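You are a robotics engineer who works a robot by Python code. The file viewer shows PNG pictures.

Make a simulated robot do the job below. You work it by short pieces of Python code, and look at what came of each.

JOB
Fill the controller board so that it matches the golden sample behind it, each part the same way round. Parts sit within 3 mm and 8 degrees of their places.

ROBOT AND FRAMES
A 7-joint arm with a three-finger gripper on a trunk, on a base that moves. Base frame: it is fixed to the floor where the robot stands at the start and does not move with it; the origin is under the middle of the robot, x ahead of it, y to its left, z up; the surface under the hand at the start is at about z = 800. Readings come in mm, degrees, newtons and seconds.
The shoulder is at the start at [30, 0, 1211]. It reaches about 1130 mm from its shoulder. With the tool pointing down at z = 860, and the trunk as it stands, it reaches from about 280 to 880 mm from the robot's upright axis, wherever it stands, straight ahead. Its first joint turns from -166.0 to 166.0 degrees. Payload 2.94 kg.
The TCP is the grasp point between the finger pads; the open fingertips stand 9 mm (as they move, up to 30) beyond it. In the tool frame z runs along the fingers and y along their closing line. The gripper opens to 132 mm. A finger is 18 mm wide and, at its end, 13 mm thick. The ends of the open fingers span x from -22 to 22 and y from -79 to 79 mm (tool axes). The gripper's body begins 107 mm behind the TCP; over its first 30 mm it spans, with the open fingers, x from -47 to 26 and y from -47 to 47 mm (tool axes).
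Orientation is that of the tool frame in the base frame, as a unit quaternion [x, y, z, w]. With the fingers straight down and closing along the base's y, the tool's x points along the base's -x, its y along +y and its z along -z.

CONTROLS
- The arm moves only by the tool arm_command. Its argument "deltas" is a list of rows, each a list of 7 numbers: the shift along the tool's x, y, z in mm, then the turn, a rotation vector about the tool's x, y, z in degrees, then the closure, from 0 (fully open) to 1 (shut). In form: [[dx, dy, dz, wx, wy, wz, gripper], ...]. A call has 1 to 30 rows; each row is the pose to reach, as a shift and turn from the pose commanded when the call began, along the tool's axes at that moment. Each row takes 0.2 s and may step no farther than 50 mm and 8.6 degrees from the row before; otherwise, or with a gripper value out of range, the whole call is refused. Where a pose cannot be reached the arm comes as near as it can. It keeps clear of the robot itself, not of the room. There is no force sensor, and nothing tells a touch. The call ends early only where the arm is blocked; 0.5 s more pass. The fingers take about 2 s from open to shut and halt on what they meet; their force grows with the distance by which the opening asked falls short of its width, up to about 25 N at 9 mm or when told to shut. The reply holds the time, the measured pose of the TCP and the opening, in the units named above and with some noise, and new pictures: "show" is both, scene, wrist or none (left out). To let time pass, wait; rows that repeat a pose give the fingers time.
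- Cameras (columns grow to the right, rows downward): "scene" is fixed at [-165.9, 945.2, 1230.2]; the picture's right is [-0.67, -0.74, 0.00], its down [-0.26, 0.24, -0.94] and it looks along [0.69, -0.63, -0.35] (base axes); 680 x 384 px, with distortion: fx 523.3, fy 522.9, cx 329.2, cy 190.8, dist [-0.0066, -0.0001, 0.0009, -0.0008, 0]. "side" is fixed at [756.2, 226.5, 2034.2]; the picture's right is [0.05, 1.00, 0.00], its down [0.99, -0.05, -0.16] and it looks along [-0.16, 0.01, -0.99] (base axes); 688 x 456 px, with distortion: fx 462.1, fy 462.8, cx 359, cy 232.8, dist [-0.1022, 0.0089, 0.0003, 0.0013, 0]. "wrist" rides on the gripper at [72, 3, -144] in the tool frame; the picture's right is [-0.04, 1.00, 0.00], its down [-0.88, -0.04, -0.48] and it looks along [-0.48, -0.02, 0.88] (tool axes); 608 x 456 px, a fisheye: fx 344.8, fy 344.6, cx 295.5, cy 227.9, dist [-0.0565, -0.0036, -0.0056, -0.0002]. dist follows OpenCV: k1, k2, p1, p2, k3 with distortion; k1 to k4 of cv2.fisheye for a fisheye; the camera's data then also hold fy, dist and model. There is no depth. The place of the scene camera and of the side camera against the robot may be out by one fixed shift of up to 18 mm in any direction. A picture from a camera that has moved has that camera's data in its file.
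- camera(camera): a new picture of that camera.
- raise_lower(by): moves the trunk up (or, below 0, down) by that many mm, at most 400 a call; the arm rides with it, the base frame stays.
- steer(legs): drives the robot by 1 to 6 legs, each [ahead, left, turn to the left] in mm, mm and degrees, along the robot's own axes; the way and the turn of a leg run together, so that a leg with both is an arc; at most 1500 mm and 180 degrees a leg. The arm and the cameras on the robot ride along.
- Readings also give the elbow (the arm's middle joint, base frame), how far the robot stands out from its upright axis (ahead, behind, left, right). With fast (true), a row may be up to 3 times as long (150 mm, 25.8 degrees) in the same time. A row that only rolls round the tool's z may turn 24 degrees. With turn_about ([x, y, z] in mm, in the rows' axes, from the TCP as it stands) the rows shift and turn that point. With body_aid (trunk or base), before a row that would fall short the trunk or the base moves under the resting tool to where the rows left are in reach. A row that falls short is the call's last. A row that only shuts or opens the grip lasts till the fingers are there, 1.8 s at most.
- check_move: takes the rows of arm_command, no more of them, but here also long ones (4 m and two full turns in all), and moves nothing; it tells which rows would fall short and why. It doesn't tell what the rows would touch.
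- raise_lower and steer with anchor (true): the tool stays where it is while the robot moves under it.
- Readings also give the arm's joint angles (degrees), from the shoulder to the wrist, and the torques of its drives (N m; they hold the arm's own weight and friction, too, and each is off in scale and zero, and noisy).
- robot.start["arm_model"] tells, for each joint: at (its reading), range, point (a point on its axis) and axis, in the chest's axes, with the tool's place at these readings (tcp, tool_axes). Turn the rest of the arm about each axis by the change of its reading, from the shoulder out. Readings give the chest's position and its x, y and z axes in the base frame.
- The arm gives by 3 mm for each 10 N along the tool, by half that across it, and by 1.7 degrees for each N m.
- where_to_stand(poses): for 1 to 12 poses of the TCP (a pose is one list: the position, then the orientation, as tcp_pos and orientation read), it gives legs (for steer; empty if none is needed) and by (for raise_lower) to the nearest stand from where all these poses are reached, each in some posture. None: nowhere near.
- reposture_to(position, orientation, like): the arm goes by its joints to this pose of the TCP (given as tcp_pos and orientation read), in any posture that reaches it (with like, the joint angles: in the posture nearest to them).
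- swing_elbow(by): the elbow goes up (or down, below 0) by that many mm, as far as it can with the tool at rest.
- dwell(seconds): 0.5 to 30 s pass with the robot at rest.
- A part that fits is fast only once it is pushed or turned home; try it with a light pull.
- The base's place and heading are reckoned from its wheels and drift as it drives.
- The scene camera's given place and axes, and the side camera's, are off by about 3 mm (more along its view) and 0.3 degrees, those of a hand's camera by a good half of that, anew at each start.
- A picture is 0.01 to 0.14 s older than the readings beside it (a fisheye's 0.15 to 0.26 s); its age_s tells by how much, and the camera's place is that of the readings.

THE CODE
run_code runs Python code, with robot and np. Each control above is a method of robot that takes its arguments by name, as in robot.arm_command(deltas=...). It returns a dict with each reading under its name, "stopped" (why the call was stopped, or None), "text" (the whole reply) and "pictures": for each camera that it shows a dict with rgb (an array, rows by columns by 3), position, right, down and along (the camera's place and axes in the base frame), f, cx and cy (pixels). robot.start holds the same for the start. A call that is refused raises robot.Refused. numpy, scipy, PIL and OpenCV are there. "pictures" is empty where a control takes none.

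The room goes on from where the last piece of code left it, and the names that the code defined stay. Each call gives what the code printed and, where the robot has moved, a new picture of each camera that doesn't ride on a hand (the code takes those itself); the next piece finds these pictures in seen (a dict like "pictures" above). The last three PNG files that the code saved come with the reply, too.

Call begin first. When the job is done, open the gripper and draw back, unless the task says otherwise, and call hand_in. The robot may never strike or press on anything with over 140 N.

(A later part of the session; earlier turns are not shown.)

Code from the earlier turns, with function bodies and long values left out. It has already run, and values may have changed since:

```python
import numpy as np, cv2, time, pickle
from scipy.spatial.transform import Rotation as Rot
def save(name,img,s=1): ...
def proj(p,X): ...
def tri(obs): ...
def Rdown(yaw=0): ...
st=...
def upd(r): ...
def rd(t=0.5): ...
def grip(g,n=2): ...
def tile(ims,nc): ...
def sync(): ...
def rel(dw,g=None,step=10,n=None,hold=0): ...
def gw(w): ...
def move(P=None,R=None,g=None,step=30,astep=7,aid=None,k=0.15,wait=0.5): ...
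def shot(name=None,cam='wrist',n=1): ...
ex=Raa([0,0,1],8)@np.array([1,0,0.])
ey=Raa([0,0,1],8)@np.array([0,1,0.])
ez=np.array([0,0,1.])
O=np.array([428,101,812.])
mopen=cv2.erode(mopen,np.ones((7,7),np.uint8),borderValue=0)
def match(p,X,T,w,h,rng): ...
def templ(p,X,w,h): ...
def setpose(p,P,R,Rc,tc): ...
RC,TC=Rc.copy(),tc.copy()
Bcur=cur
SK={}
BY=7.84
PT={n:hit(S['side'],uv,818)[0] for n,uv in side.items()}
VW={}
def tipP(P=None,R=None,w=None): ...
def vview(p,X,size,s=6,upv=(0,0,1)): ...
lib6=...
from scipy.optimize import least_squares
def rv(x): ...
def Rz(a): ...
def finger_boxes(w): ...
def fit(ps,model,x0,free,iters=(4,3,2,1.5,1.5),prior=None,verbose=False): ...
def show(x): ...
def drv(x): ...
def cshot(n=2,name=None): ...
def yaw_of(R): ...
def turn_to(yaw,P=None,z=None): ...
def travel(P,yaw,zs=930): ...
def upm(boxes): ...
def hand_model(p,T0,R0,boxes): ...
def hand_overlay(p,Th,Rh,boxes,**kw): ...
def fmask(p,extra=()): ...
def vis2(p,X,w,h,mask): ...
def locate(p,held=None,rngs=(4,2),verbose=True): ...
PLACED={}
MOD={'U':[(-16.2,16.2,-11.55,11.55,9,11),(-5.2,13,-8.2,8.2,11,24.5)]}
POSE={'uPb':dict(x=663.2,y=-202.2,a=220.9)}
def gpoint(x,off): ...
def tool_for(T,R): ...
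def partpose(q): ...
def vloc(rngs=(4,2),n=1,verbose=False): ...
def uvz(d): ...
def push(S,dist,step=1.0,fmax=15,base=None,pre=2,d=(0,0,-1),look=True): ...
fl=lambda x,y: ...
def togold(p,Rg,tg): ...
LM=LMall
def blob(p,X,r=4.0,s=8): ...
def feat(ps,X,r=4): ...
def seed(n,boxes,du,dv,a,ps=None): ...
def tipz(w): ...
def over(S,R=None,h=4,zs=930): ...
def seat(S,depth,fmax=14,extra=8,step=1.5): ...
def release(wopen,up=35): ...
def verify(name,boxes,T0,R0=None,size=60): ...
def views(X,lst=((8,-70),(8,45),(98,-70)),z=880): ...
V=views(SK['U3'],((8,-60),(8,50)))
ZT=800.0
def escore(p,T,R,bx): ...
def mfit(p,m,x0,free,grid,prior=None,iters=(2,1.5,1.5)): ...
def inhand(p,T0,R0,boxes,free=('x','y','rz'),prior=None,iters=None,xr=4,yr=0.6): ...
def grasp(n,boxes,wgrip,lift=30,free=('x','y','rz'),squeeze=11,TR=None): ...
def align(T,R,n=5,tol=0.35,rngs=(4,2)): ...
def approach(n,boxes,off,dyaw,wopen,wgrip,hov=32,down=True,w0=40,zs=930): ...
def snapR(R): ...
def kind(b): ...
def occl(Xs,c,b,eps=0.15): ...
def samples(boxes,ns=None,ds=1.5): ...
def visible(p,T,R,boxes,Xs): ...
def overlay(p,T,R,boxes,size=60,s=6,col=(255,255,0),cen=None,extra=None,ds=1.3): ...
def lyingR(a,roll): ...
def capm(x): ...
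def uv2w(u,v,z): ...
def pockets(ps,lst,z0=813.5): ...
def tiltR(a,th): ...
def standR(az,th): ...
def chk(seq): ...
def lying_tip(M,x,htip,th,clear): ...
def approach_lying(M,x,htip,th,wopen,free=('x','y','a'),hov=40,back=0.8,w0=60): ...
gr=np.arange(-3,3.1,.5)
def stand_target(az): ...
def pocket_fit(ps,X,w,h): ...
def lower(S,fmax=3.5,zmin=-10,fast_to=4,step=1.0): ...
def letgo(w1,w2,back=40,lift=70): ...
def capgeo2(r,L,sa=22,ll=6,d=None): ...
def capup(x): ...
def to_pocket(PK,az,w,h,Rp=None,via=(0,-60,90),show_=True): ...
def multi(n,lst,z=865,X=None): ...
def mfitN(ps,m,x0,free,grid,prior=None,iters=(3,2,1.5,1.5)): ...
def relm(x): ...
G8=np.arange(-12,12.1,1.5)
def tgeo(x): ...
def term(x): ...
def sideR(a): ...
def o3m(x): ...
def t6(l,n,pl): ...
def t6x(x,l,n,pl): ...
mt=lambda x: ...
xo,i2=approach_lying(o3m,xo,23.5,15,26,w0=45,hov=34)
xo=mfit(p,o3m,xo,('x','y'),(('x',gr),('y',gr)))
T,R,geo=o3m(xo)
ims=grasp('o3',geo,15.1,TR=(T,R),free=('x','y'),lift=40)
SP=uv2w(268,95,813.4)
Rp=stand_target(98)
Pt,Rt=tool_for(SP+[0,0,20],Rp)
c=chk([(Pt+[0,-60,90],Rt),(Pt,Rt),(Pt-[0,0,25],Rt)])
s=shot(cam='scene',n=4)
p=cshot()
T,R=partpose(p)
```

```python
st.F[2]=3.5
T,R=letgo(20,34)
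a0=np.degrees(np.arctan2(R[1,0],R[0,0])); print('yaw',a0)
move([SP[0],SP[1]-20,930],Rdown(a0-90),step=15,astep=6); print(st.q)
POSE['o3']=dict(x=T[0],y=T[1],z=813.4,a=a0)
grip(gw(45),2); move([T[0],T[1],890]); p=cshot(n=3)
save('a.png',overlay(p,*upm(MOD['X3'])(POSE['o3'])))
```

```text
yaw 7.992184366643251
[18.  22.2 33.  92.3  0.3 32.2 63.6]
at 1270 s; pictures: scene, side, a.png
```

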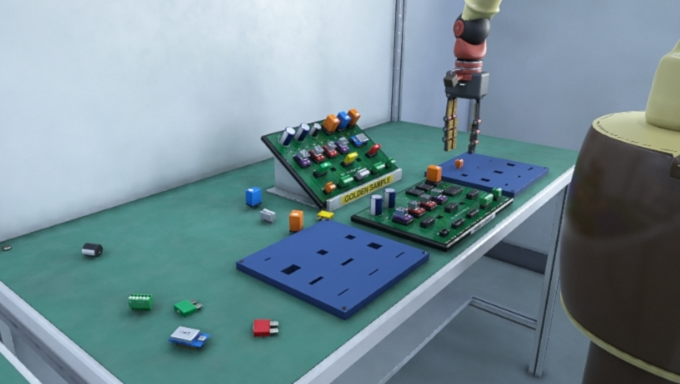

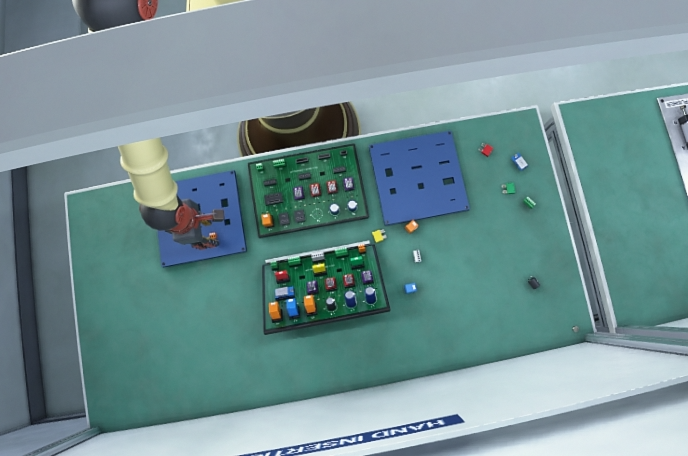

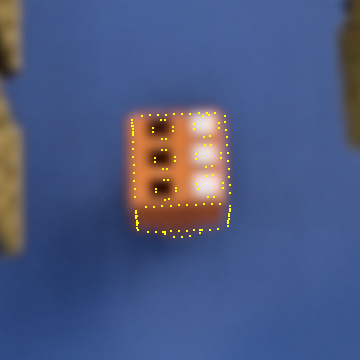

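```python
ims=approach('o3',MOD['X3'],(0,0,10.5),-90,25,15,hov=28,w0=45,zs=880)[1:]
ims+=grasp('o3',MOD['X3'],15,free=('x','y'))
q=over(SK['X1']+ey*0.2,zs=920); ims.append(hand_overlay(q,*st.held))
save('a.png',tile(ims,3))
```

```text
{'x': 559.65, 'y': -152.11, 'z': 813.4, 'a': 7.22, '_res': 0.26, '_n': 96}
down: F [ 0.2   0.12 -0.37] read-cmd [-1.18  0.6   0.07] off [ 0.29 -0.22  0.  ]
width 15.1
width 15.1
in hand {'x': 0.69, 'y': -0.35, 'z': 0, 'rx': 0, 'ry': 0, 'rz': 0, '_res': 0.27, '_n': 79}
Th [ 0.44 -0.08 39.03]
Traceback (most recent call last):
  File "code64", line 4, in <module>
    q=over(SK['X1']+ey*0.2,zs=920); ims.append(hand_overlay(q,*st.held))
RuntimeError: few landmarks ['d0', 'd1', 'd2']
at 1295 s; pictures: scene, side
```

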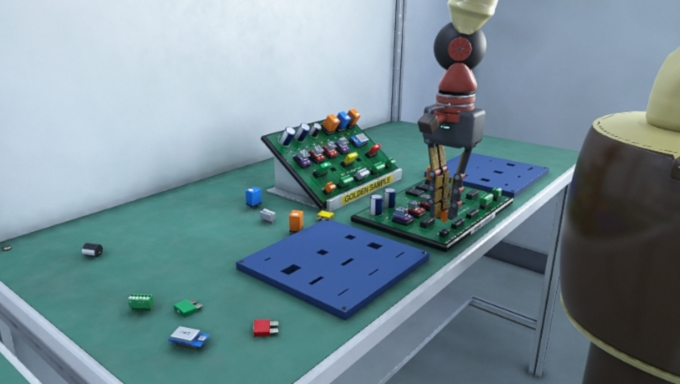

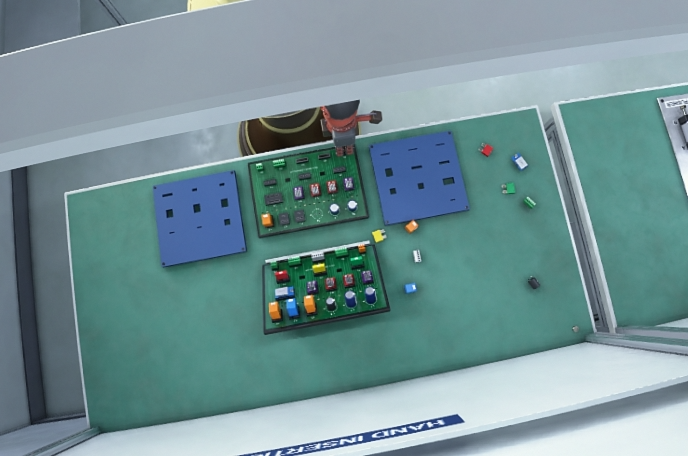

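```python
def addlm(n,X,w,h,ps,mask=None,zfix=False,k=5):
    X=np.array(X,float)
    vs=[p for p in ps if vis2(p,X,w+4,h+4,mask(p) if mask else mopen)]
    vs=sorted(vs,key=lambda p:np.linalg.norm(p['position']-X))[:k]
    if len(vs)<(1 if zfix else 2): print(n,'few views'); return
    e=[]
    if not zfix:
        for it in range(2):
            T=templ(vs[0],X,w,h); obs=[(vs[0],proj(vs[0],X)[0])]
            for p in vs[1:]:
                Y,s=match(p,X,T,w,h,3)
                if s>0.7: obs.append((p,proj(p,Y)[0]))
            if len(obs)<2: print(n,'no match'); return
            X,e=tri(obs)
    LM[n]=dict(X=X,w=w,h=h,T=np.mean([templ(p,X,w,h) for p in vs[:3]],0)); print(n,uvz(X-O)+[0,0,812],e)
for n,u,v,w,h in (('pL1',-228,60,24,24),('pL2',-228,6,27,31),('pL3',-228,-48,33,11),('pR1',229,61,24,24),('pR2',229,6,27,31),('pR3',229,-47,22,15)):
    addlm(n,uv2w(u,v,813.3),w,h,Bcur)
for n,u,v in (('lX1',-116,-57),('lX5',117,-58),('lF1',-96,-10),('lF2',0.6,-10),('lF3',97,-10)):
    addlm(n,uv2w(u,v,815.05),12,9,Bcur,zfix=True)
for n,u,v in (('k1',-144,-89),('k2',145,-90),('k3',-144,107),('k4',145,106)):
    addlm(n,uv2w(u,v,815.05),14,14,Bcur,zfix=True)
for n,u,v in (('plus1',-94.3,86.5),('plus2',-45.8,86.4),('plus3',2.6,86.1)):
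    addlm(n,uv2w(u,v,815.0),9,9,Bcur,zfix=True)
for n in ('U2','U3','U4'):
    addlm('p'+n,SK[n]-ex*11.3+[0,0,5.1],19,9,V,zfix=True)
LM['pU1']=dict(LM['pU4'],X=SK['U1']-ex*11.3+[0,0,5.1])
lib14=r'''
def locate(p,held=None,rngs=(4,2),verbose=True):
    q=p; x=np.zeros(6)
    for rng in rngs:
        hd=[] if held is None else [(q['P']+q['R']@held[0],q['R']@held[1],held[2])]
        m=fmask(q,hd); Xs=[];U=[];ns=[]
        for n,l in LM.items():
            if n in PLACED or not vis2(q,l['X'],l['w'],l['h'],m): continue
            c=np.array([l['X']+a*ey*(l['w']/2-1)+b*ex*(l['h']/2-1) for a in np.linspace(-1,1,5) for b in (-1,0,1)]); hid=0
            for k,(T,R,bx) in PLACED.items():
                if n=='p'+k: continue
                for b in bx[:2]: hid+=occl((c-T)@R,R.T@(q['position']-T),b).sum()
            if hid>1: continue
            Y,s=match(q,l['X'],l['T'],l['w'],l['h'],rng)
            if s>0.65: Xs.append(l['X']); U.append(proj(q,Y)[0]); ns.append(n)
        if len(Xs)<4: raise RuntimeError('few landmarks %s'%ns)
        Xs=np.array(Xs);U=np.array(U); sg=np.array([0.4 if n[:2] in('pL','pR','pU') or n[0]=='k' else 0.2 for n in ns])
        def mk(x): return setpose(p,p['P']+x[:3],rv(x[3:])@p['R'],RC,TC)
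        def f(x):
            e=((proj(mk(x),Xs)-U)/sg[:,None]).ravel(); e=np.sign(e)*np.sqrt(2*np.log1p(e*e/2)+1e-12)
            return np.r_[e,x[:3]/3,x[3:]/0.4]
        x0=least_squares(lambda x:np.r_[(proj(mk(x),Xs)-U).ravel(),x[:3]/10,x[3:]/0.4],x,loss='soft_l1',f_scale=0.5).x
        x=least_squares(f,x0,method='lm').x; q=mk(x)
    res=np.linalg.norm(proj(q,Xs)-U,axis=1); st.lres=dict(zip(ns,res.round(2).tolist()))
    if verbose: print('locate n=%d res %.2f'%(len(Xs),np.median(res)),x)
    return q
'''
open('lib14.py','w').write(lib14); exec(lib14)
p=cshot(n=3); q=locate(p,st.held); print(st.lres)
save('a.png',q['rgb'][::-1,::-1].copy(),1.5)
```

```text
pL1 [-228.35   60.15  812.47] [0.05, 0.08, 0.05]
pL2 few views
pL3 few views
pR1 [229.03  60.83 812.67] [0.23, 0.05, 0.08, 0.22, 0.17]
pR2 [229.43   6.02 812.36] [0.18, 0.11, 0.11, 0.06]
pR3 [229.64 -47.06 812.38] [0.05, 0.03]
lX1 [-116.    -57.    815.05] []
lX5 [117.   -58.   815.05] []
lF1 [-96.   -10.   815.05] []
lF2 [  0.6  -10.   815.05] []
lF3 [ 97.   -10.   815.05] []
k1 [-144.    -89.    815.05] []
k2 [145.   -90.   815.05] []
k3 [-144.    107.    815.05] []
k4 [145.   106.   815.05] []
plus1 [-94.3  86.5 815. ] []
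plus2 [-45.8  86.4 815. ] []
plus3 [  2.6  86.1 815. ] []
pU2 [-67.61  10.5  828.46] []
pU3 [-21.31  10.29 828.55] []
pU4 [ 24.97  10.11 828.54] []
locate n=5 res 0.08 [-0.52  1.73 -0.98 -0.3  -0.06 -0.01]
{'d0': 0.16, 'd1': 0.04, 'd2': 0.08, 'k3': 0.4, 'pU1': 0.08}
at 1295 s; pictures: a.png
```

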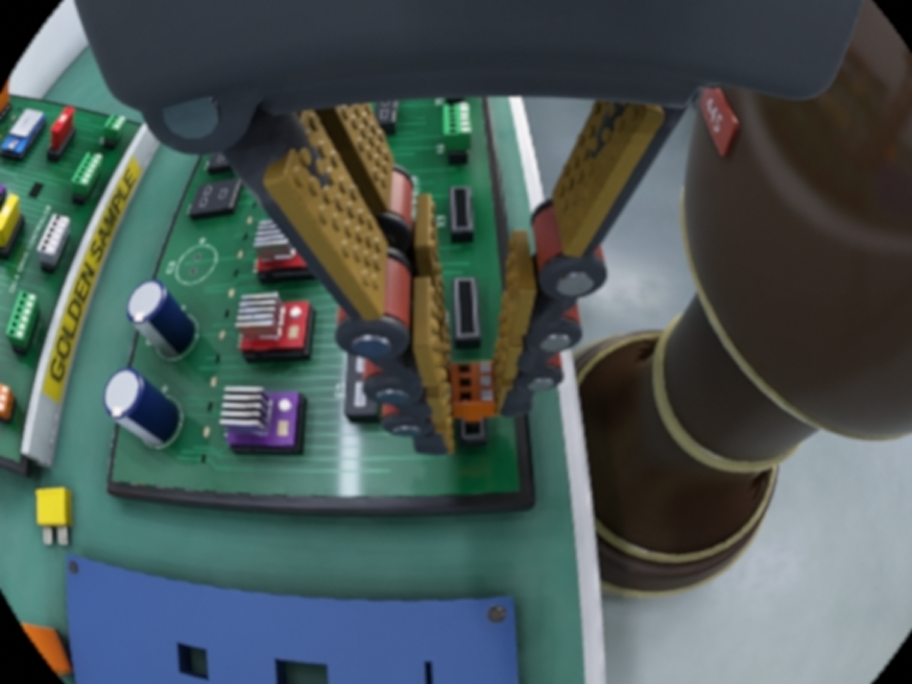

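```python
def vis2(p,X,w,h,mask):
    c=np.array([X+a*ey*(w/2-1)+b*ex*(h/2-1) for a in np.linspace(-1,1,7) for b in np.linspace(-1,1,5)]); uv=proj(p,c)
    if (uv<2).any() or (uv[:,0]>605).any() or (uv[:,1]>453).any(): return False
    return (mask[uv[:,1].astype(int),uv[:,0].astype(int)]>0).mean()>0.78
q=locate(p,st.held); print(st.lres)
for n in('k1','pL1','X2','X3','C3'):
    l=LM[n]; print(n,vis2(q,l['X'],l['w'],l['h'],fmask(q)),match(q,l['X'],l['T'],l['w'],l['h'],3))
im=q['rgb'].copy(); im[fmask(q)==0]//=2; save('a.png',im[::-1,::-1].copy())
```

```text
locate n=7 res 0.16 [-0.34  1.33 -1.5  -0.24 -0.12  0.04]
{'X2': 0.05, 'X3': 0.04, 'd0': 0.26, 'd1': 0.03, 'd2': 0.16, 'k3': 0.23, 'pU1': 0.25}
k1 True (array([317.98, 230.79, 815.05]), 0.49660298228263855)
pL1 False (array([455.96, 334.2 , 812.47]), 0.7382577657699585)
X2 True (array([351.97, 157.28, 825.26]), 0.9486820101737976)
X3 True (array([359.13,  90.89, 825.15]), 0.8910555243492126)
C3 False (array([512.38, 125.23, 814.96]), 0.8391253352165222)
at 1295 s; pictures: a.png
```

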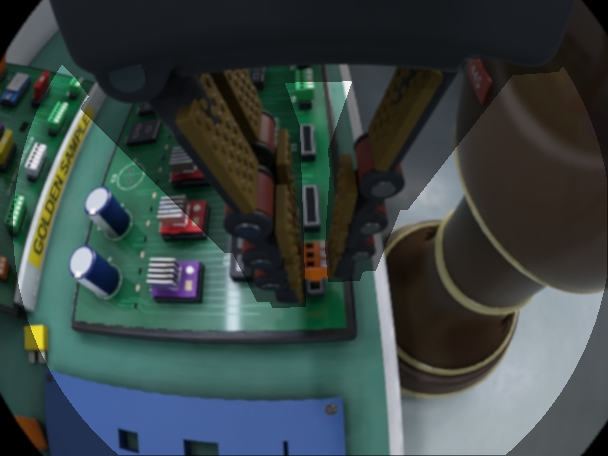

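```python
S1=SK['X1']+ey*0.2
q=align(S1+[0,0,19],Rz(BY),n=2,tol=0.7); rel([0,0,-15],step=5); q=align(S1+[0,0,4],Rz(BY),tol=0.4); print(st.lres)
im=hand_overlay(q,*st.held)
d=seat(S1,8,fmax=12,step=1.2)
assert d<-5.5
release(25,up=45); ims=[im,verify('X1',MOD['X3'],S1+[0,0,-7.5])]
c=PT['w6']+ex*10; M=upm(MOD['X6'])
x=mfitN(VW['w6'],M,dict(x=c[0],y=c[1],a=98),['x','y','a'],np.arange(-7,7.1,1)); print(show(x)); POSE['w6']=x; ims.append(overlay(VW['w6'][0],*M(x)))
M=upm(MOD['K'])
for n,a in(('kOa',-55),('kB',-82)):
    c=PT[n]+ex*6; x=mfitN(VW[n],M,dict(x=c[0],y=c[1],a=a),['x','y','a'],G8); print(show(x)); POSE[n]=x; ims.append(overlay(VW[n][0],*M(x)))
save('a.png',tile(ims,5))
```

```text
align 1.18 0.15 err [ 0.1  -0.12 -0.18] [ 0.36  0.   -0.04]
align 0.68 0.64 0.79 0.89 0.92 err [-0.77 -0.51  0.41] [ 0.25  0.07 -0.1 ]
{'X2': 0.1, 'X3': 0.04, 'd0': 0.23, 'd1': 0.16, 'd2': 0.17, 'k3': 1.17, 'pU1': 0.39}
2.1/0N 1.3/-0N 0.5/0N -0.3/1N -2.5/-0N -3.1/-0N -4.9/-0N -5.1/0N -6.7/-0N -8.7/-0N -9.1/1N -8.5/6N -8.5/7N -8.4/13N
end [ 0.35 -0.19 -8.45] F [ 1.89 -3.67 13.38]
open 25.1
verify X1 {'x': -0.06, 'y': -0.05, 'a': -0.91, '_res': 0.45, '_n': 101}
{'x': 635.98, 'y': 389.26, 'a': 96.81, '_res': 0.42, '_n': 147}
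{'x': 558.56, 'y': 378.14, 'a': -52.89, '_res': 0.47, '_n': 103}
{'x': 719.41, 'y': 365.38, 'a': -81.59, '_res': 0.31, '_n': 96}
at 1327 s; pictures: scene, side, a.png
```

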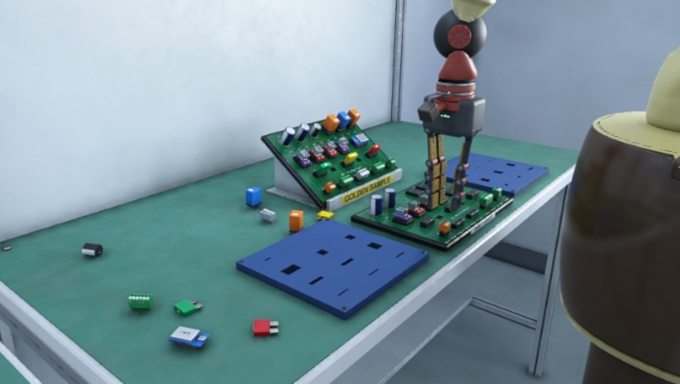

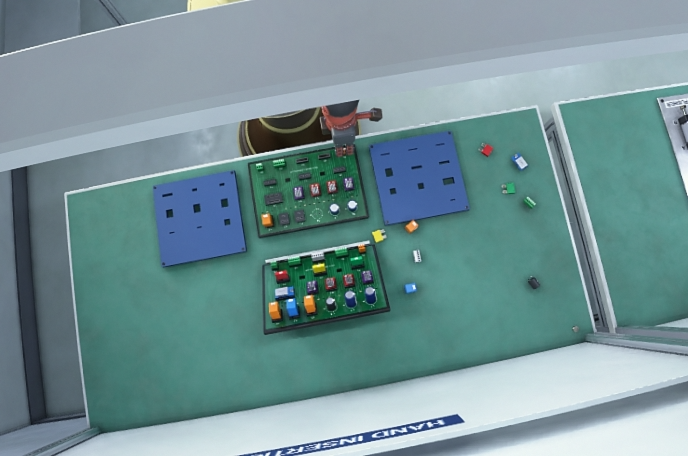

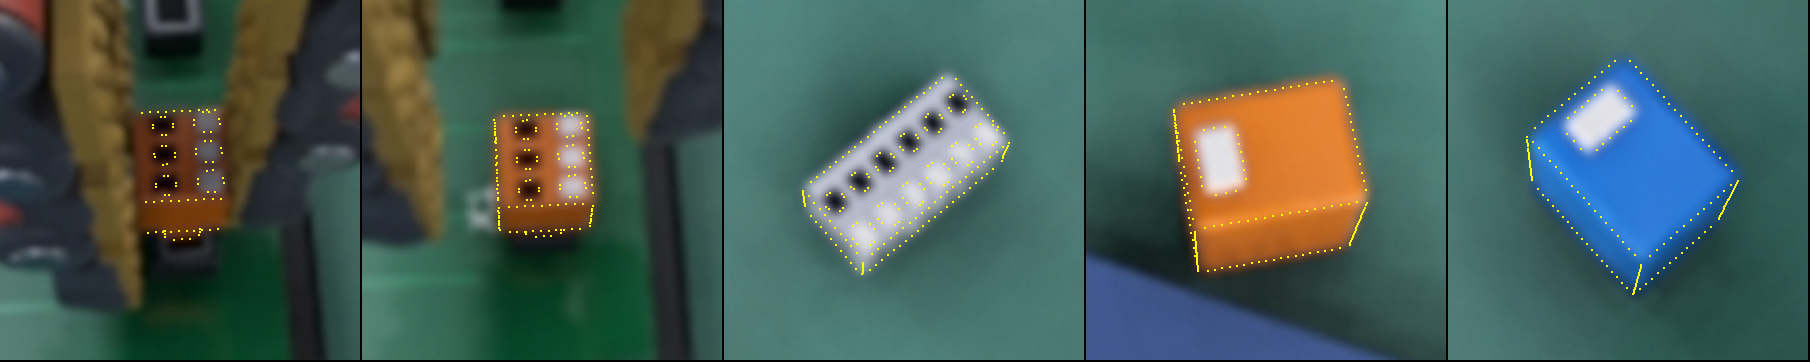

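```python
def place(n,sock,M,depth,wopen,ok,fmax=12):
    q=over(SK[sock]); im=hand_overlay(q,*st.held); 
    d=seat(SK[sock],depth,fmax=fmax,step=1.3)
    if not d<ok: save('a.png',tile([im,hand_overlay(st.qv,*st.held)],2)); raise RuntimeError('not in')
    release(wopen,up=50); return [im,verify(sock,M,SK[sock]+[0,0,-depth])]
travel([560,380,930],8)
ims=approach('kB',MOD['K'],(0,0,22),90,38,27,hov=36,w0=45)[1:]
ims+=grasp('kB',MOD['K'],27,free=('x','y'))
travel([540,370,930],40)
q=over(SK['K2']); ims.append(hand_overlay(q,*st.held)); print(st.lres)
save('a.png',tile(ims,3))
```

```text
{'x': 720.2, 'y': 366.17, 'a': -79.68, '_res': 0.26, '_n': 84}
down: F [0.22 0.09 0.18] read-cmd [-0.25 -0.78 -1.77] off [ 0.49 -0.17  0.  ]
width 27.2
width 27.2
in hand {'x': 1.01, 'y': 0.27, 'z': 0, 'rx': 0, 'ry': 0, 'rz': 0, '_res': 0.43, '_n': 79}
Th [ 0.56  0.01 51.87]
align 2.19 0.58 err [-0.26  0.52  0.59] [ 0.03 -0.04  0.02]
align 0.28 err [0.24 0.14 0.53] [ 0.12 -0.02 -0.  ]
{'C3': 0.07, 'U5': 0.09, 'F3': 0.11, 'X3': 0.28, 'ch2': 0.15, 't2': 0.16, 'd8': 0.24, 'lX3': 0.23, 'lX4': 0.06, 'lX5': 0.11, 'lF3': 0.22, 'k2': 2.58, 'plus2': 0.21, 'plus3': 0.07}
at 1367 s; pictures: scene, side, a.png
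```

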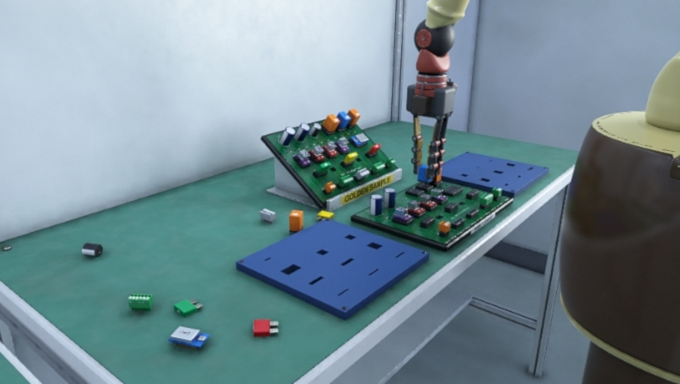

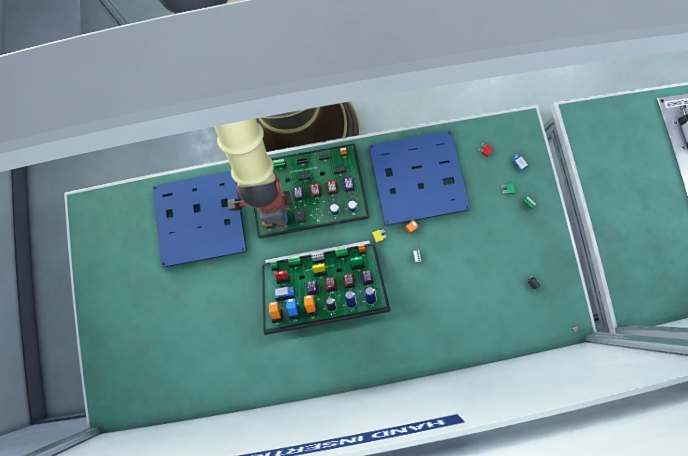

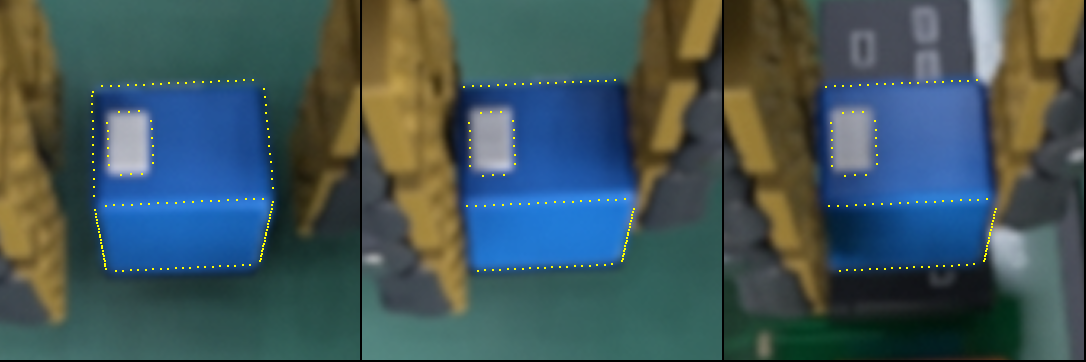

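```python
for k in('k1','k2','k3','k4'): LM.pop(k,None)
d=seat(SK['K2'],7,fmax=12,step=1.3); assert d<-5
release(38,up=50); ims=[verify('K2',MOD['K'],SK['K2']+[0,0,-6.7])]
ims+=approach('kOa',MOD['K'],(0,0,22),90,38,27,hov=36,w0=45)[1:]
ims+=grasp('kOa',MOD['K'],27,free=('x','y'))
q=over(SK['K1']); ims.append(hand_overlay(q,*st.held)); print(st.lres)
save('a.png',tile(ims,4))
```

```text
3.0/0N 2.4/0N 0.5/0N -0.5/1N -2.0/0N -2.9/2N -4.2/2N -5.7/1N -6.9/1N -8.2/2N -8.2/5N -8.2/7N -8.2/12N -8.3/14N
end [ 0.2   0.49 -8.26] F [ 2.3  -1.94 14.49]
open 38.1
verify K2 {'x': 0.26, 'y': -0.34, 'a': -0.06, '_res': 0.51, '_n': 91}
{'x': 559.0, 'y': 378.29, 'a': -52.43, '_res': 0.26, '_n': 93}
down: F [-0.38 -0.35  0.5 ] read-cmd [-0.19  0.38  0.03] off [ 0.17 -0.07  0.  ]
width 27.0
width 27.0
in hand {'x': 0.69, 'y': 0.51, 'z': 0, 'rx': 0, 'ry': 0, 'rz': 0, '_res': 0.22, '_n': 73}
Th [ 0.6   0.36 51.87]
align 2.33 0.71 err [ 0.67 -0.24  0.06] [-0.09  0.19 -0.  ]
align 0.82 0.75 0.45 0.75 0.64 err [-0.54 -0.34 -0.64] [-0.05  0.28 -0.03]
{'U5': 0.08, 'F2': 0.1, 'F3': 0.06, 'X3': 0.27, 'ch2': 0.06, 't1': 0.13, 't2': 0.12, 'd6': 0.16, 'd7': 0.14, 'd8': 0.25, 'lX3': 0.12, 'lX4': 0.08, 'lX5': 0.02, 'lF2': 0.09, 'lF3': 0.05, 'plus2': 0.22, 'pU4': 0.99}
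at 1430 s; pictures: scene, side, a.png
```

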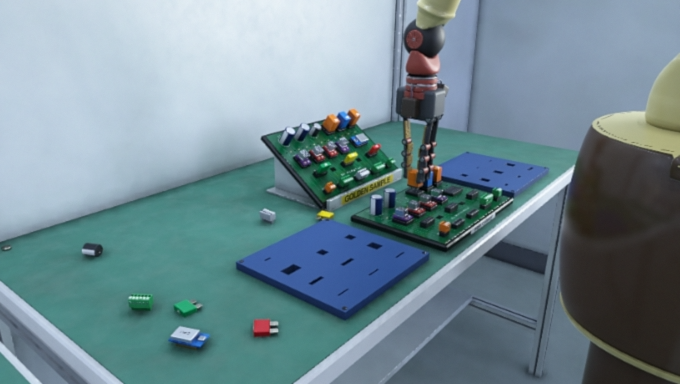

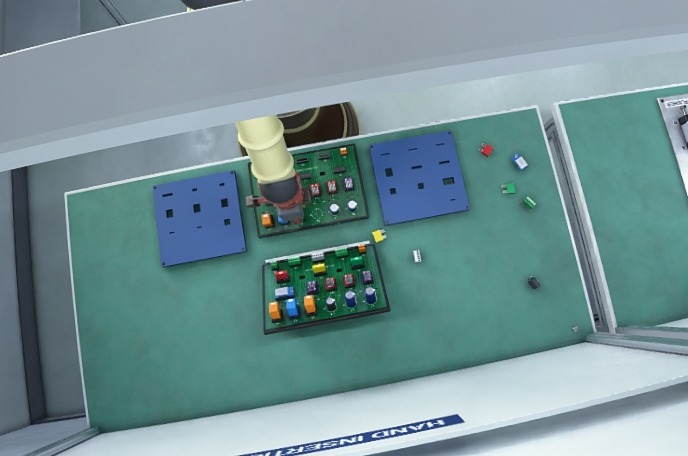

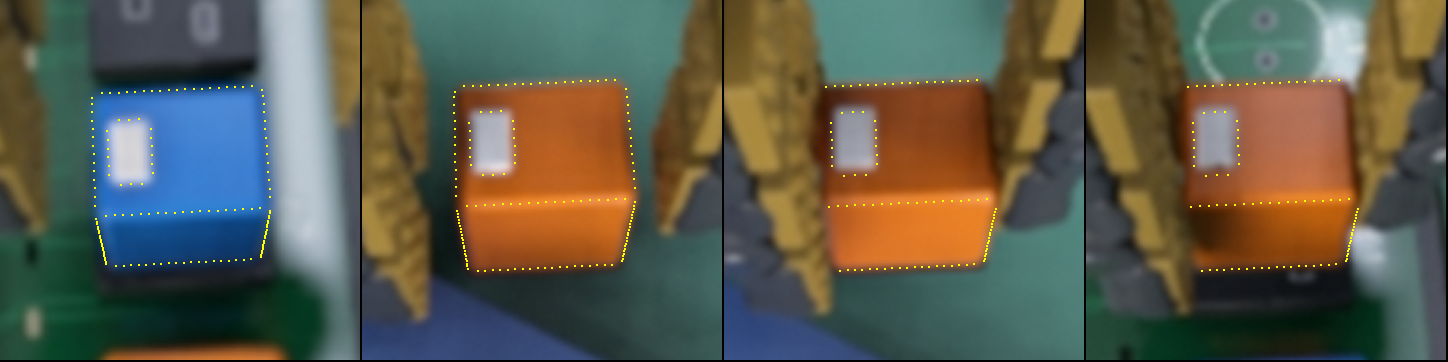

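```python
d=seat(SK['K1'],7,fmax=12,step=1.3); assert d<-5
release(38,up=50); ims=[verify('K1',MOD['K'],SK['K1']+[0,0,-6.7])]
ims+=approach('w6',MOD['X6'],(0,0,10.5),-90,27,15,hov=32,w0=45)[1:]
ims+=grasp('w6',MOD['X6'],15,free=('x','y'))
q=over(SK['X3']); ims.append(hand_overlay(q,*st.held)); print(st.lres)
save('a.png',tile(ims,4))
```

```text
4.6/0N 2.6/-0N 1.0/-1N 0.3/0N -1.2/0N -1.5/5N -4.2/-0N -5.0/0N -6.7/0N -6.7/4N -6.6/6N -6.6/10N -6.7/12N -6.6/17N
end [ 0.77  0.36 -6.63] F [ 1.41 -5.83 16.99]
open 37.7
verify K1 {'x': 0.4, 'y': -0.5, 'a': -0.4, '_res': 0.46, '_n': 91}
{'x': 637.21, 'y': 388.16, 'a': 97.35, '_res': 0.26, '_n': 183}
down: F [ 0.23 -0.2   0.39] read-cmd [-0.83 -0.17  1.27] off [0.09 0.22 0.  ]
width 14.9
width 14.9
in hand {'x': -0.07, 'y': -0.32, 'z': 0, 'rx': 0, 'ry': 0, 'rz': 0, '_res': 0.26, '_n': 116}
Th [-0.18 -0.11 39.03]
align 0.63 err [-0.21 -0.59  0.39] [ 0.11 -0.05  0.01]
align 0.94 0.01 err [-0.01 -0.    0.18] [ 0.11 -0.04 -0.  ]
{'C3': 0.09, 'X2': 0.14, 'ch1': 0.29, 'd0': 0.24, 'd1': 0.17, 'd2': 0.06, 'd3': 0.19, 'd4': 0.17, 'd5': 0.13, 'd6': 0.36, 'lX2': 0.11, 'lF1': 0.5, 'lF2': 0.38, 'plus1': 0.12, 'plus2': 0.06, 'plus3': 0.03, 'pU2': 0.45, 'pU3': 0.15, 'pU4': 0.17}
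at 1488 s; pictures: scene, side, a.png
```

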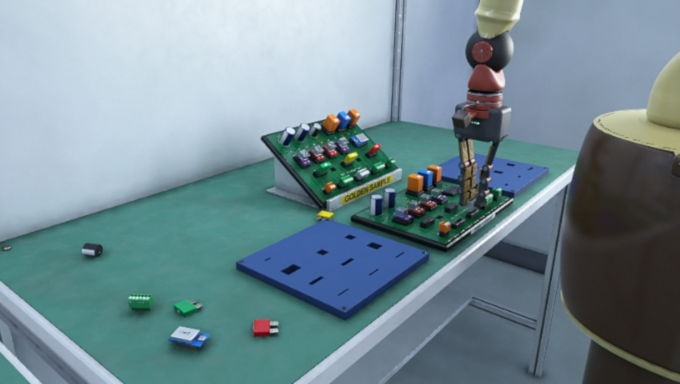

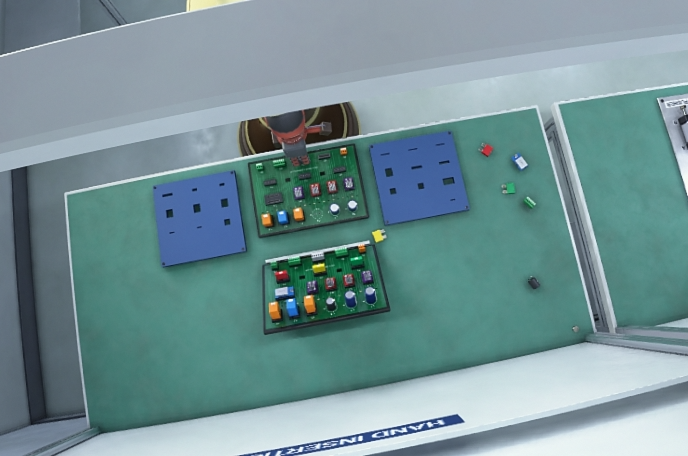

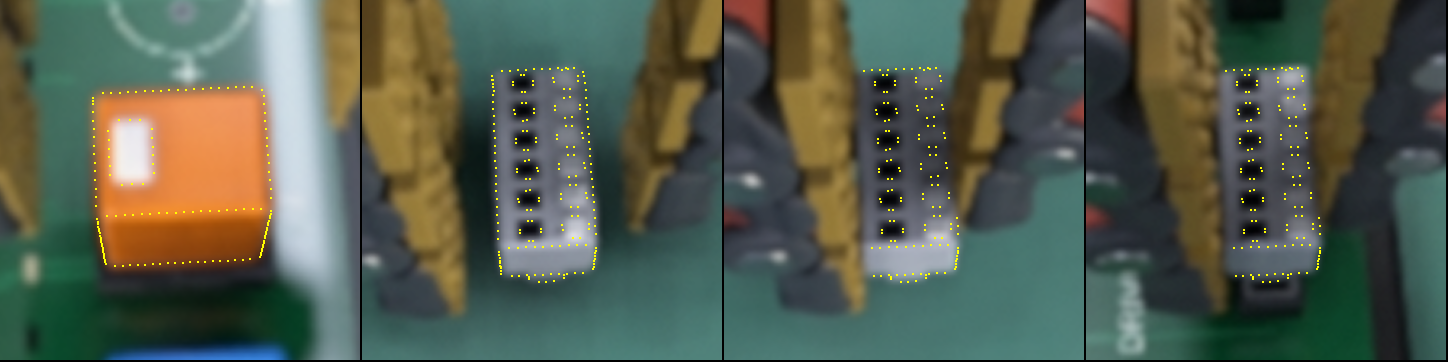

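```python
d=seat(SK['X3'],8,fmax=12,step=1.3); assert d<-5.5
release(27,up=50); ims=[verify('X3',MOD['X6'],SK['X3']+[0,0,-7.5])]
grip(gw(60),2); travel([430,100,1000],8,zs=1000)
pickle.dump(dict(SK=SK,LM=LM,RC=RC,TC=TC,PLACED=PLACED,MOD=MOD,PT=PT),open('state.pkl','wb'))
r=upd(robot.steer(legs=[[-63,396,0]])); print(r['text'])
rd(1); sync()
```

```text
2.6/0N 1.2/-0N -0.2/-1N -1.5/-0N -1.5/1N -4.1/-0N -5.7/0N -6.4/1N -7.7/1N -7.6/7N -7.6/10N -7.7/14N
end [-0.4  -0.24 -7.65] F [-4.52 -1.97 13.66]
open 27.3
verify X3 {'x': -0.24, 'y': 0.15, 'a': 0.09, '_res': 0.26, '_n': 174}
t: 1521.0
tcp_pos: [369.6, 488.1, 1001.1]
orientation: [-0.069, 0.998, 0.001, -0.001]
gripper_width: 59.9
joint angles: [-13.8, -0.6, 37.7, 112.8, 0.2, 30.0, 5.7]
joint torques: [1.85, -18.65, -16.82, -10.26, 0.32, -0.33, 0.03]
elbow: [133.1, 424.4, 1608.5]
trunk travel left (down, up): [-295.0, 245.0]
robot x, y, heading: [-63.8, 385.3, -0.2]
stands out: [491.0, 280.0, 275.0, 270.0]
chest position: [-57.1, 390.3, 1229.8]
chest axes: [[1.0, 0.001, -0.0033], [-0.001, 1.0, -0.0019], [0.0033, 0.0019, 1.0]]
at 1522 s; pictures: scene, side
```

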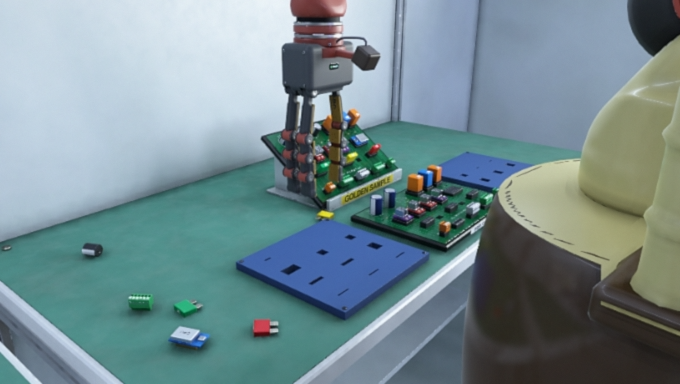

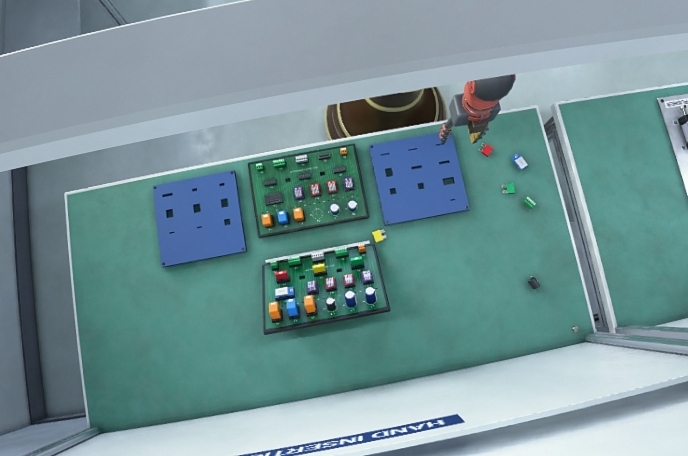

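```python
st.WR=np.eye(3); st.WT=np.zeros(3)
def upd(r):
    st.r=r; st.P=st.WR@np.array(r['tcp_pos'],float)+st.WT; st.R=st.WR@Rot.from_quat(r['orientation']).as_matrix(); st.w=r['gripper_width']
    st.q=np.array(r['joint angles']); st.tau=np.array(r['joint torques'])
    if r.get('stopped'): print('STOPPED:',r['stopped'])
    return r
grip(0,2); travel([450,120,910],8,zs=1000)
p=cshot(n=2)
Y,s=match(p,LM['ch1']['X'],LM['ch1']['T'],22,18,20); Y2,s2=match(p,LM['F2']['X'],LM['F2']['T'],32,11,20); print(Y-LM['ch1']['X'],s,Y2-LM['F2']['X'],s2)
d0=LM['F2']['X']-Y2; pairs=[]
for x,y,yaw in ((450,120,8),(440,200,8),(460,30,8),(440,100,-40),(420,150,50),(440,220,-40),(455,40,-30),(430,130,8)):
    move([x,y,905],Rdown(yaw),k=0.25); p=shot(n=2); q=locate(setpose(p,p['P']+d0,p['R'],RC,TC),None,(5,3,2),verbose=False)
    pairs.append((p['P'],p['R'],q['P'],q['R'])); print(len(st.lres),q['P']-p['P'],np.degrees(Rot.from_matrix(q['R']@p['R'].T).as_rotvec()))
```

```text
[1.33 2.13 0.  ] 0.941457986831665 [1.3  2.01 0.  ] 0.9677526950836182
34 [-1.84 -0.97  0.58] [-0.01  0.05  0.05]
31 [-1.67 -1.95  1.19] [-0.14  0.18 -0.07]
29 [-3.12 -1.2  -0.24] [-0.02 -0.2  -0.06]
32 [-2.62 -0.82 -0.22] [ 0.01  0.05 -0.04]
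29 [-2.88 -0.8   0.05] [ 0.11  0.08 -0.12]
24 [-1.03  0.34  0.23] [ 0.19  0.08 -0.06]
28 [-1.94 -2.3  -0.69] [-0.04 -0.08 -0.16]
27 [-1.93 -1.95  0.06] [ 0.04  0.05 -0.05]
at 1551 s; pictures: scene, side
```

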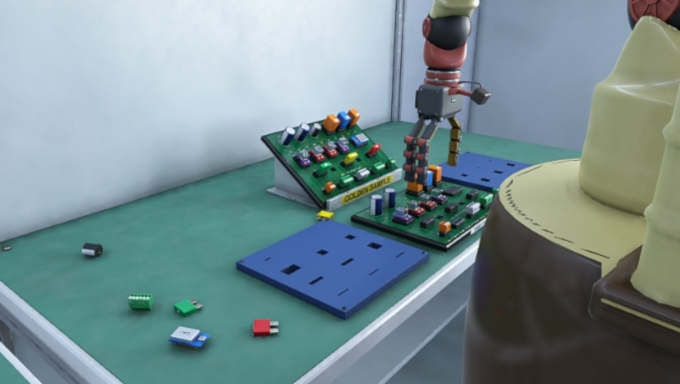

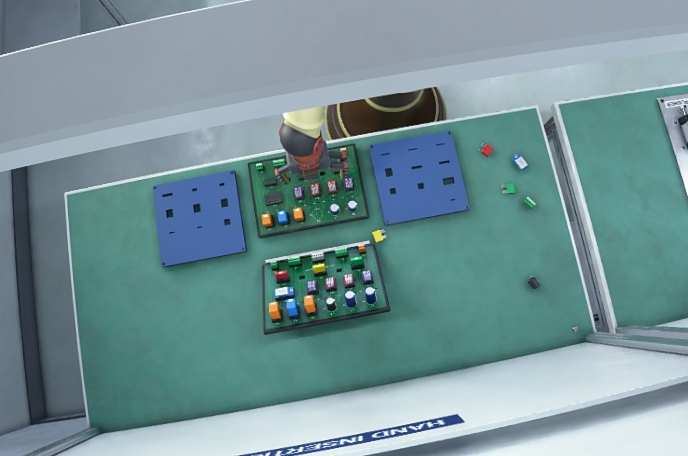

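```python
st.WR=Rz(-0.06); st.WT=np.mean([q-st.WR@p for p,_,q,_ in pairs],0)
st.Pc=st.WR@st.Pc+st.WT; st.Rc=st.WR@st.Rc; rd(0.5); print(st.P-st.Pc)
travel([430,500,930],8)
ims=multi('cpu',((35,-70),(35,40),(-55,-70),(125,-70)),z=860)
ims+=multi('fR',((50,-70),(50,40),(-40,-70),(140,-70)),z=860)
ims+=multi('cK',((30,30),(30,-60),(-60,-60),(120,-60)),z=865,X=PT['cK']+ex*6)
save('a.png',tile(ims,4))
```

```text
[0.45 1.42 0.02]
at 1627 s; pictures: scene, side, a.png
```

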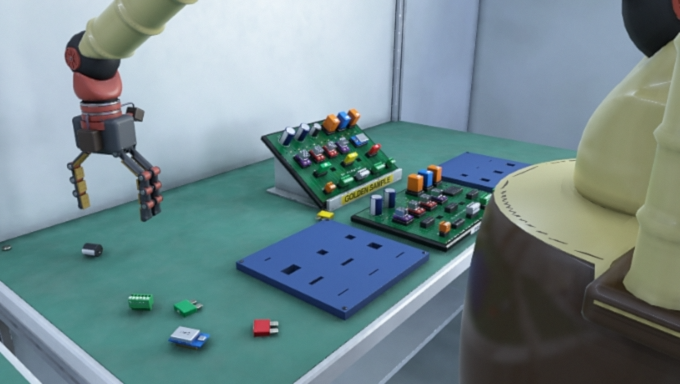

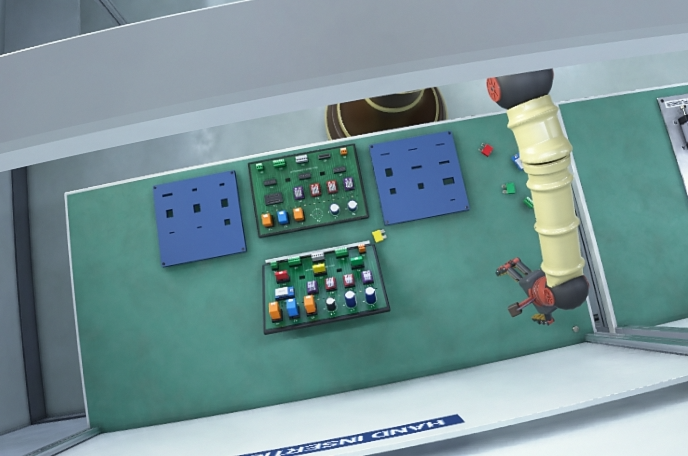

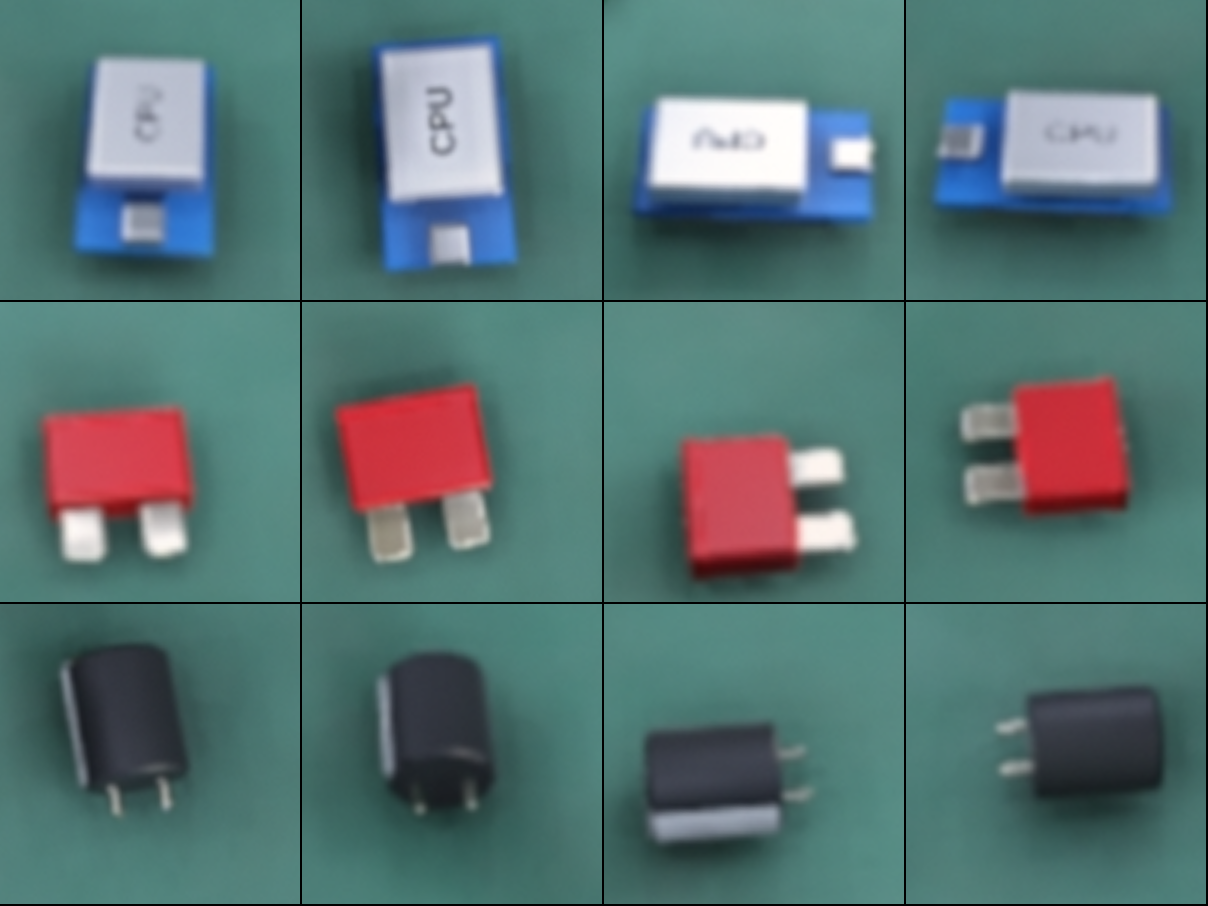

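```python
def cgeo(x): return [(-x['w']/2,x['w']/2,-x['l']/2,x['l']/2,x['h']-2,x['h']),(-x['sw']/2,x['sw']/2,x['s0'],x['s1'],x['h'],x['sh']),(-x['uw']/2,x['uw']/2,x['u0'],x['u1'],x['h'],x['uh'])]
def cpum(x): return np.array([x['x'],x['y'],ZT]),Rz(x['a']),cgeo(x)
PR2={k:1.0 for k in('w','l','h','sw','s0','s1','sh','uw','u0','u1','uh','t','b','bw','bo','r','L')}
c=PT['cpu']+ex*8
x0=dict(x=c[0],y=c[1],a=125,w=26,l=44,h=10.5,sw=22,s0=-20,s1=9,sh=16,uw=7.5,u0=14,u1=22,uh=13.5)
xc=mfitN(VW['cpu'],cpum,x0,list(x0),G8,prior=PR2); print(show(xc))
def fgeo(x): return [(-x['t']/2,x['t']/2,-x['w']/2,x['w']/2,x['b'],x['h']),(0,0,x['bo']-x['bw']/2,x['bo']+x['bw']/2,0,x['b']),(0,0,-x['bo']-x['bw']/2,-x['bo']+x['bw']/2,0,x['b'])]
def flatR(a):
    z=np.array([np.cos(np.radians(a)),np.sin(np.radians(a)),0]); return np.c_[ez,np.cross(z,ez),z]
def fusem(x):
    R=flatR(x['a']); return np.array([x['x'],x['y'],x.get('zt',ZT)+x['t']/2])-R[:,2]*20,R,fgeo(x)
c=PT['fR']+ex*8
x0=dict(x=c[0],y=c[1],a=50,t=9,w=28,b=11,h=32,bo=8,bw=8)
xf=mfitN(VW['fR'],fusem,x0,list(x0),G8,prior=PR2); print(show(xf))
c=PT['cK']+ex*8
x0=dict(x=c[0],y=c[1],z=810.2,a=33,roll=90,r=10.2,L=26,sa=27)
if lyingR(33,90)[1,1]<0: x0['roll']=-90
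xK=mfitN(VW['cK'],capm,x0,list(x0)[:-1],G8,prior=PR2); print(show(xK))
save('a.png',tile([overlay(p,*m(x),size=sz,s=300//sz) for n,m,x,sz in(('cpu',cpum,xc,60),('fR',fusem,xf,50),('cK',capm,xK,50)) for p in VW[n]],4))
```

```text
Traceback (most recent call last):
  File "code74", line 7, in <module>
    xc=mfitN(VW['cpu'],cpum,x0,list(x0),G8,prior=PR2); print(show(xc))
  File "code52", line 7, in mfitN
    return fit(ps,m,max(best,key=lambda t:t[0])[1],list(free),prior=prior,iters=iters)
IndexError: index 320 is out of bounds for axis 0 with size 320
at 1627 s; pictures: none, as the robot has not moved
```

```python
src=lib6[lib6.index('def fit('):lib6.index('def overlay(')]
src=src.replace("y=dict(x); y.update(zip(free,v));","y=dict(x); y.update(zip(free,v+xv));").replace("        def f(v):","        xv=np.array([x[k] for k in free],float)\n        def f(v):")
src=src.replace("o=least_squares(f,[x[k] for k in free],loss='soft_l1',f_scale=0.3,diff_step=None); x.update(zip(free,map(float,o.x)))","lim=np.array([6. if k in('x','y','a','roll','rx','ry','rz') else (3. if k=='z' else 0.6) for k in free]); o=least_squares(f,np.zeros(len(free)),loss='soft_l1',f_scale=0.3,bounds=(-lim,lim)); x.update(zip(free,map(float,o.x+xv)))")
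open('lib15.py','w').write(src); exec(src)
c=PT['cpu']+ex*8
x0=dict(x=c[0],y=c[1],a=125,w=26,l=44,h=10.5,sw=22,s0=-20,s1=9,sh=16,uw=7.5,u0=14,u1=22,uh=13.5)
xc=mfitN(VW['cpu'],cpum,x0,list(x0),G8,prior=PR2); print(show(xc))
def fgeo(x): return [(-x['t']/2,x['t']/2,-x['w']/2,x['w']/2,x['b'],x['h']),(0,0,x['bo']-x['bw']/2,x['bo']+x['bw']/2,0,x['b']),(0,0,-x['bo']-x['bw']/2,-x['bo']+x['bw']/2,0,x['b'])]
def flatR(a):
    z=np.array([np.cos(np.radians(a)),np.sin(np.radians(a)),0]); return np.c_[ez,np.cross(z,ez),z]
def fusem(x):
    R=flatR(x['a']); return np.array([x['x'],x['y'],x.get('zt',ZT)+x['t']/2])-R[:,2]*20,R,fgeo(x)
c=PT['fR']+ex*8
x0=dict(x=c[0],y=c[1],a=50,t=9,w=28,b=11,h=32,bo=8,bw=8)
xf=mfitN(VW['fR'],fusem,x0,list(x0),G8,prior=PR2); print(show(xf))
c=PT['cK']+ex*8
x0=dict(x=c[0],y=c[1],z=810.2,a=33,roll=90,r=10.2,L=26,sa=27)
if lyingR(33,90)[1,1]<0: x0['roll']=-90
xK=mfitN(VW['cK'],capm,x0,list(x0)[:-1],G8,prior=PR2); print(show(xK))
save('a.png',tile([overlay(p,*m(x),size=sz,s=300//sz) for n,m,x,sz in(('cpu',cpum,xc,60),('fR',fusem,xf,50),('cK',capm,xK,50)) for p in VW[n]],4))
```

```text
{'x': 384.08, 'y': 694.14, 'a': 120.68, 'w': 24.95, 'l': 43.28, 'h': 11.44, 'sw': 22.24, 's0': -21.33, 's1': 8.59, 'sh': 16.74, 'uw': 8.16, 'u0': 14.13, 'u1': 21.98, 'uh': 14.07, '_res': 0.4, '_n': 783}
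{'x': 345.32, 'y': 606.58, 'a': 53.65, 't': 8.9, 'w': 28.55, 'b': 11.58, 'h': 32.91, 'bo': 7.93, 'bw': 8.13, '_res': 0.43, '_n': 496}
{'x': 723.69, 'y': 700.19, 'z': 810.38, 'a': 32.38, 'roll': -88.97, 'r': 11.01, 'L': 25.97, 'sa': 27, '_res': 0.44, '_n': 440}
at 1627 s; pictures: a.png
```

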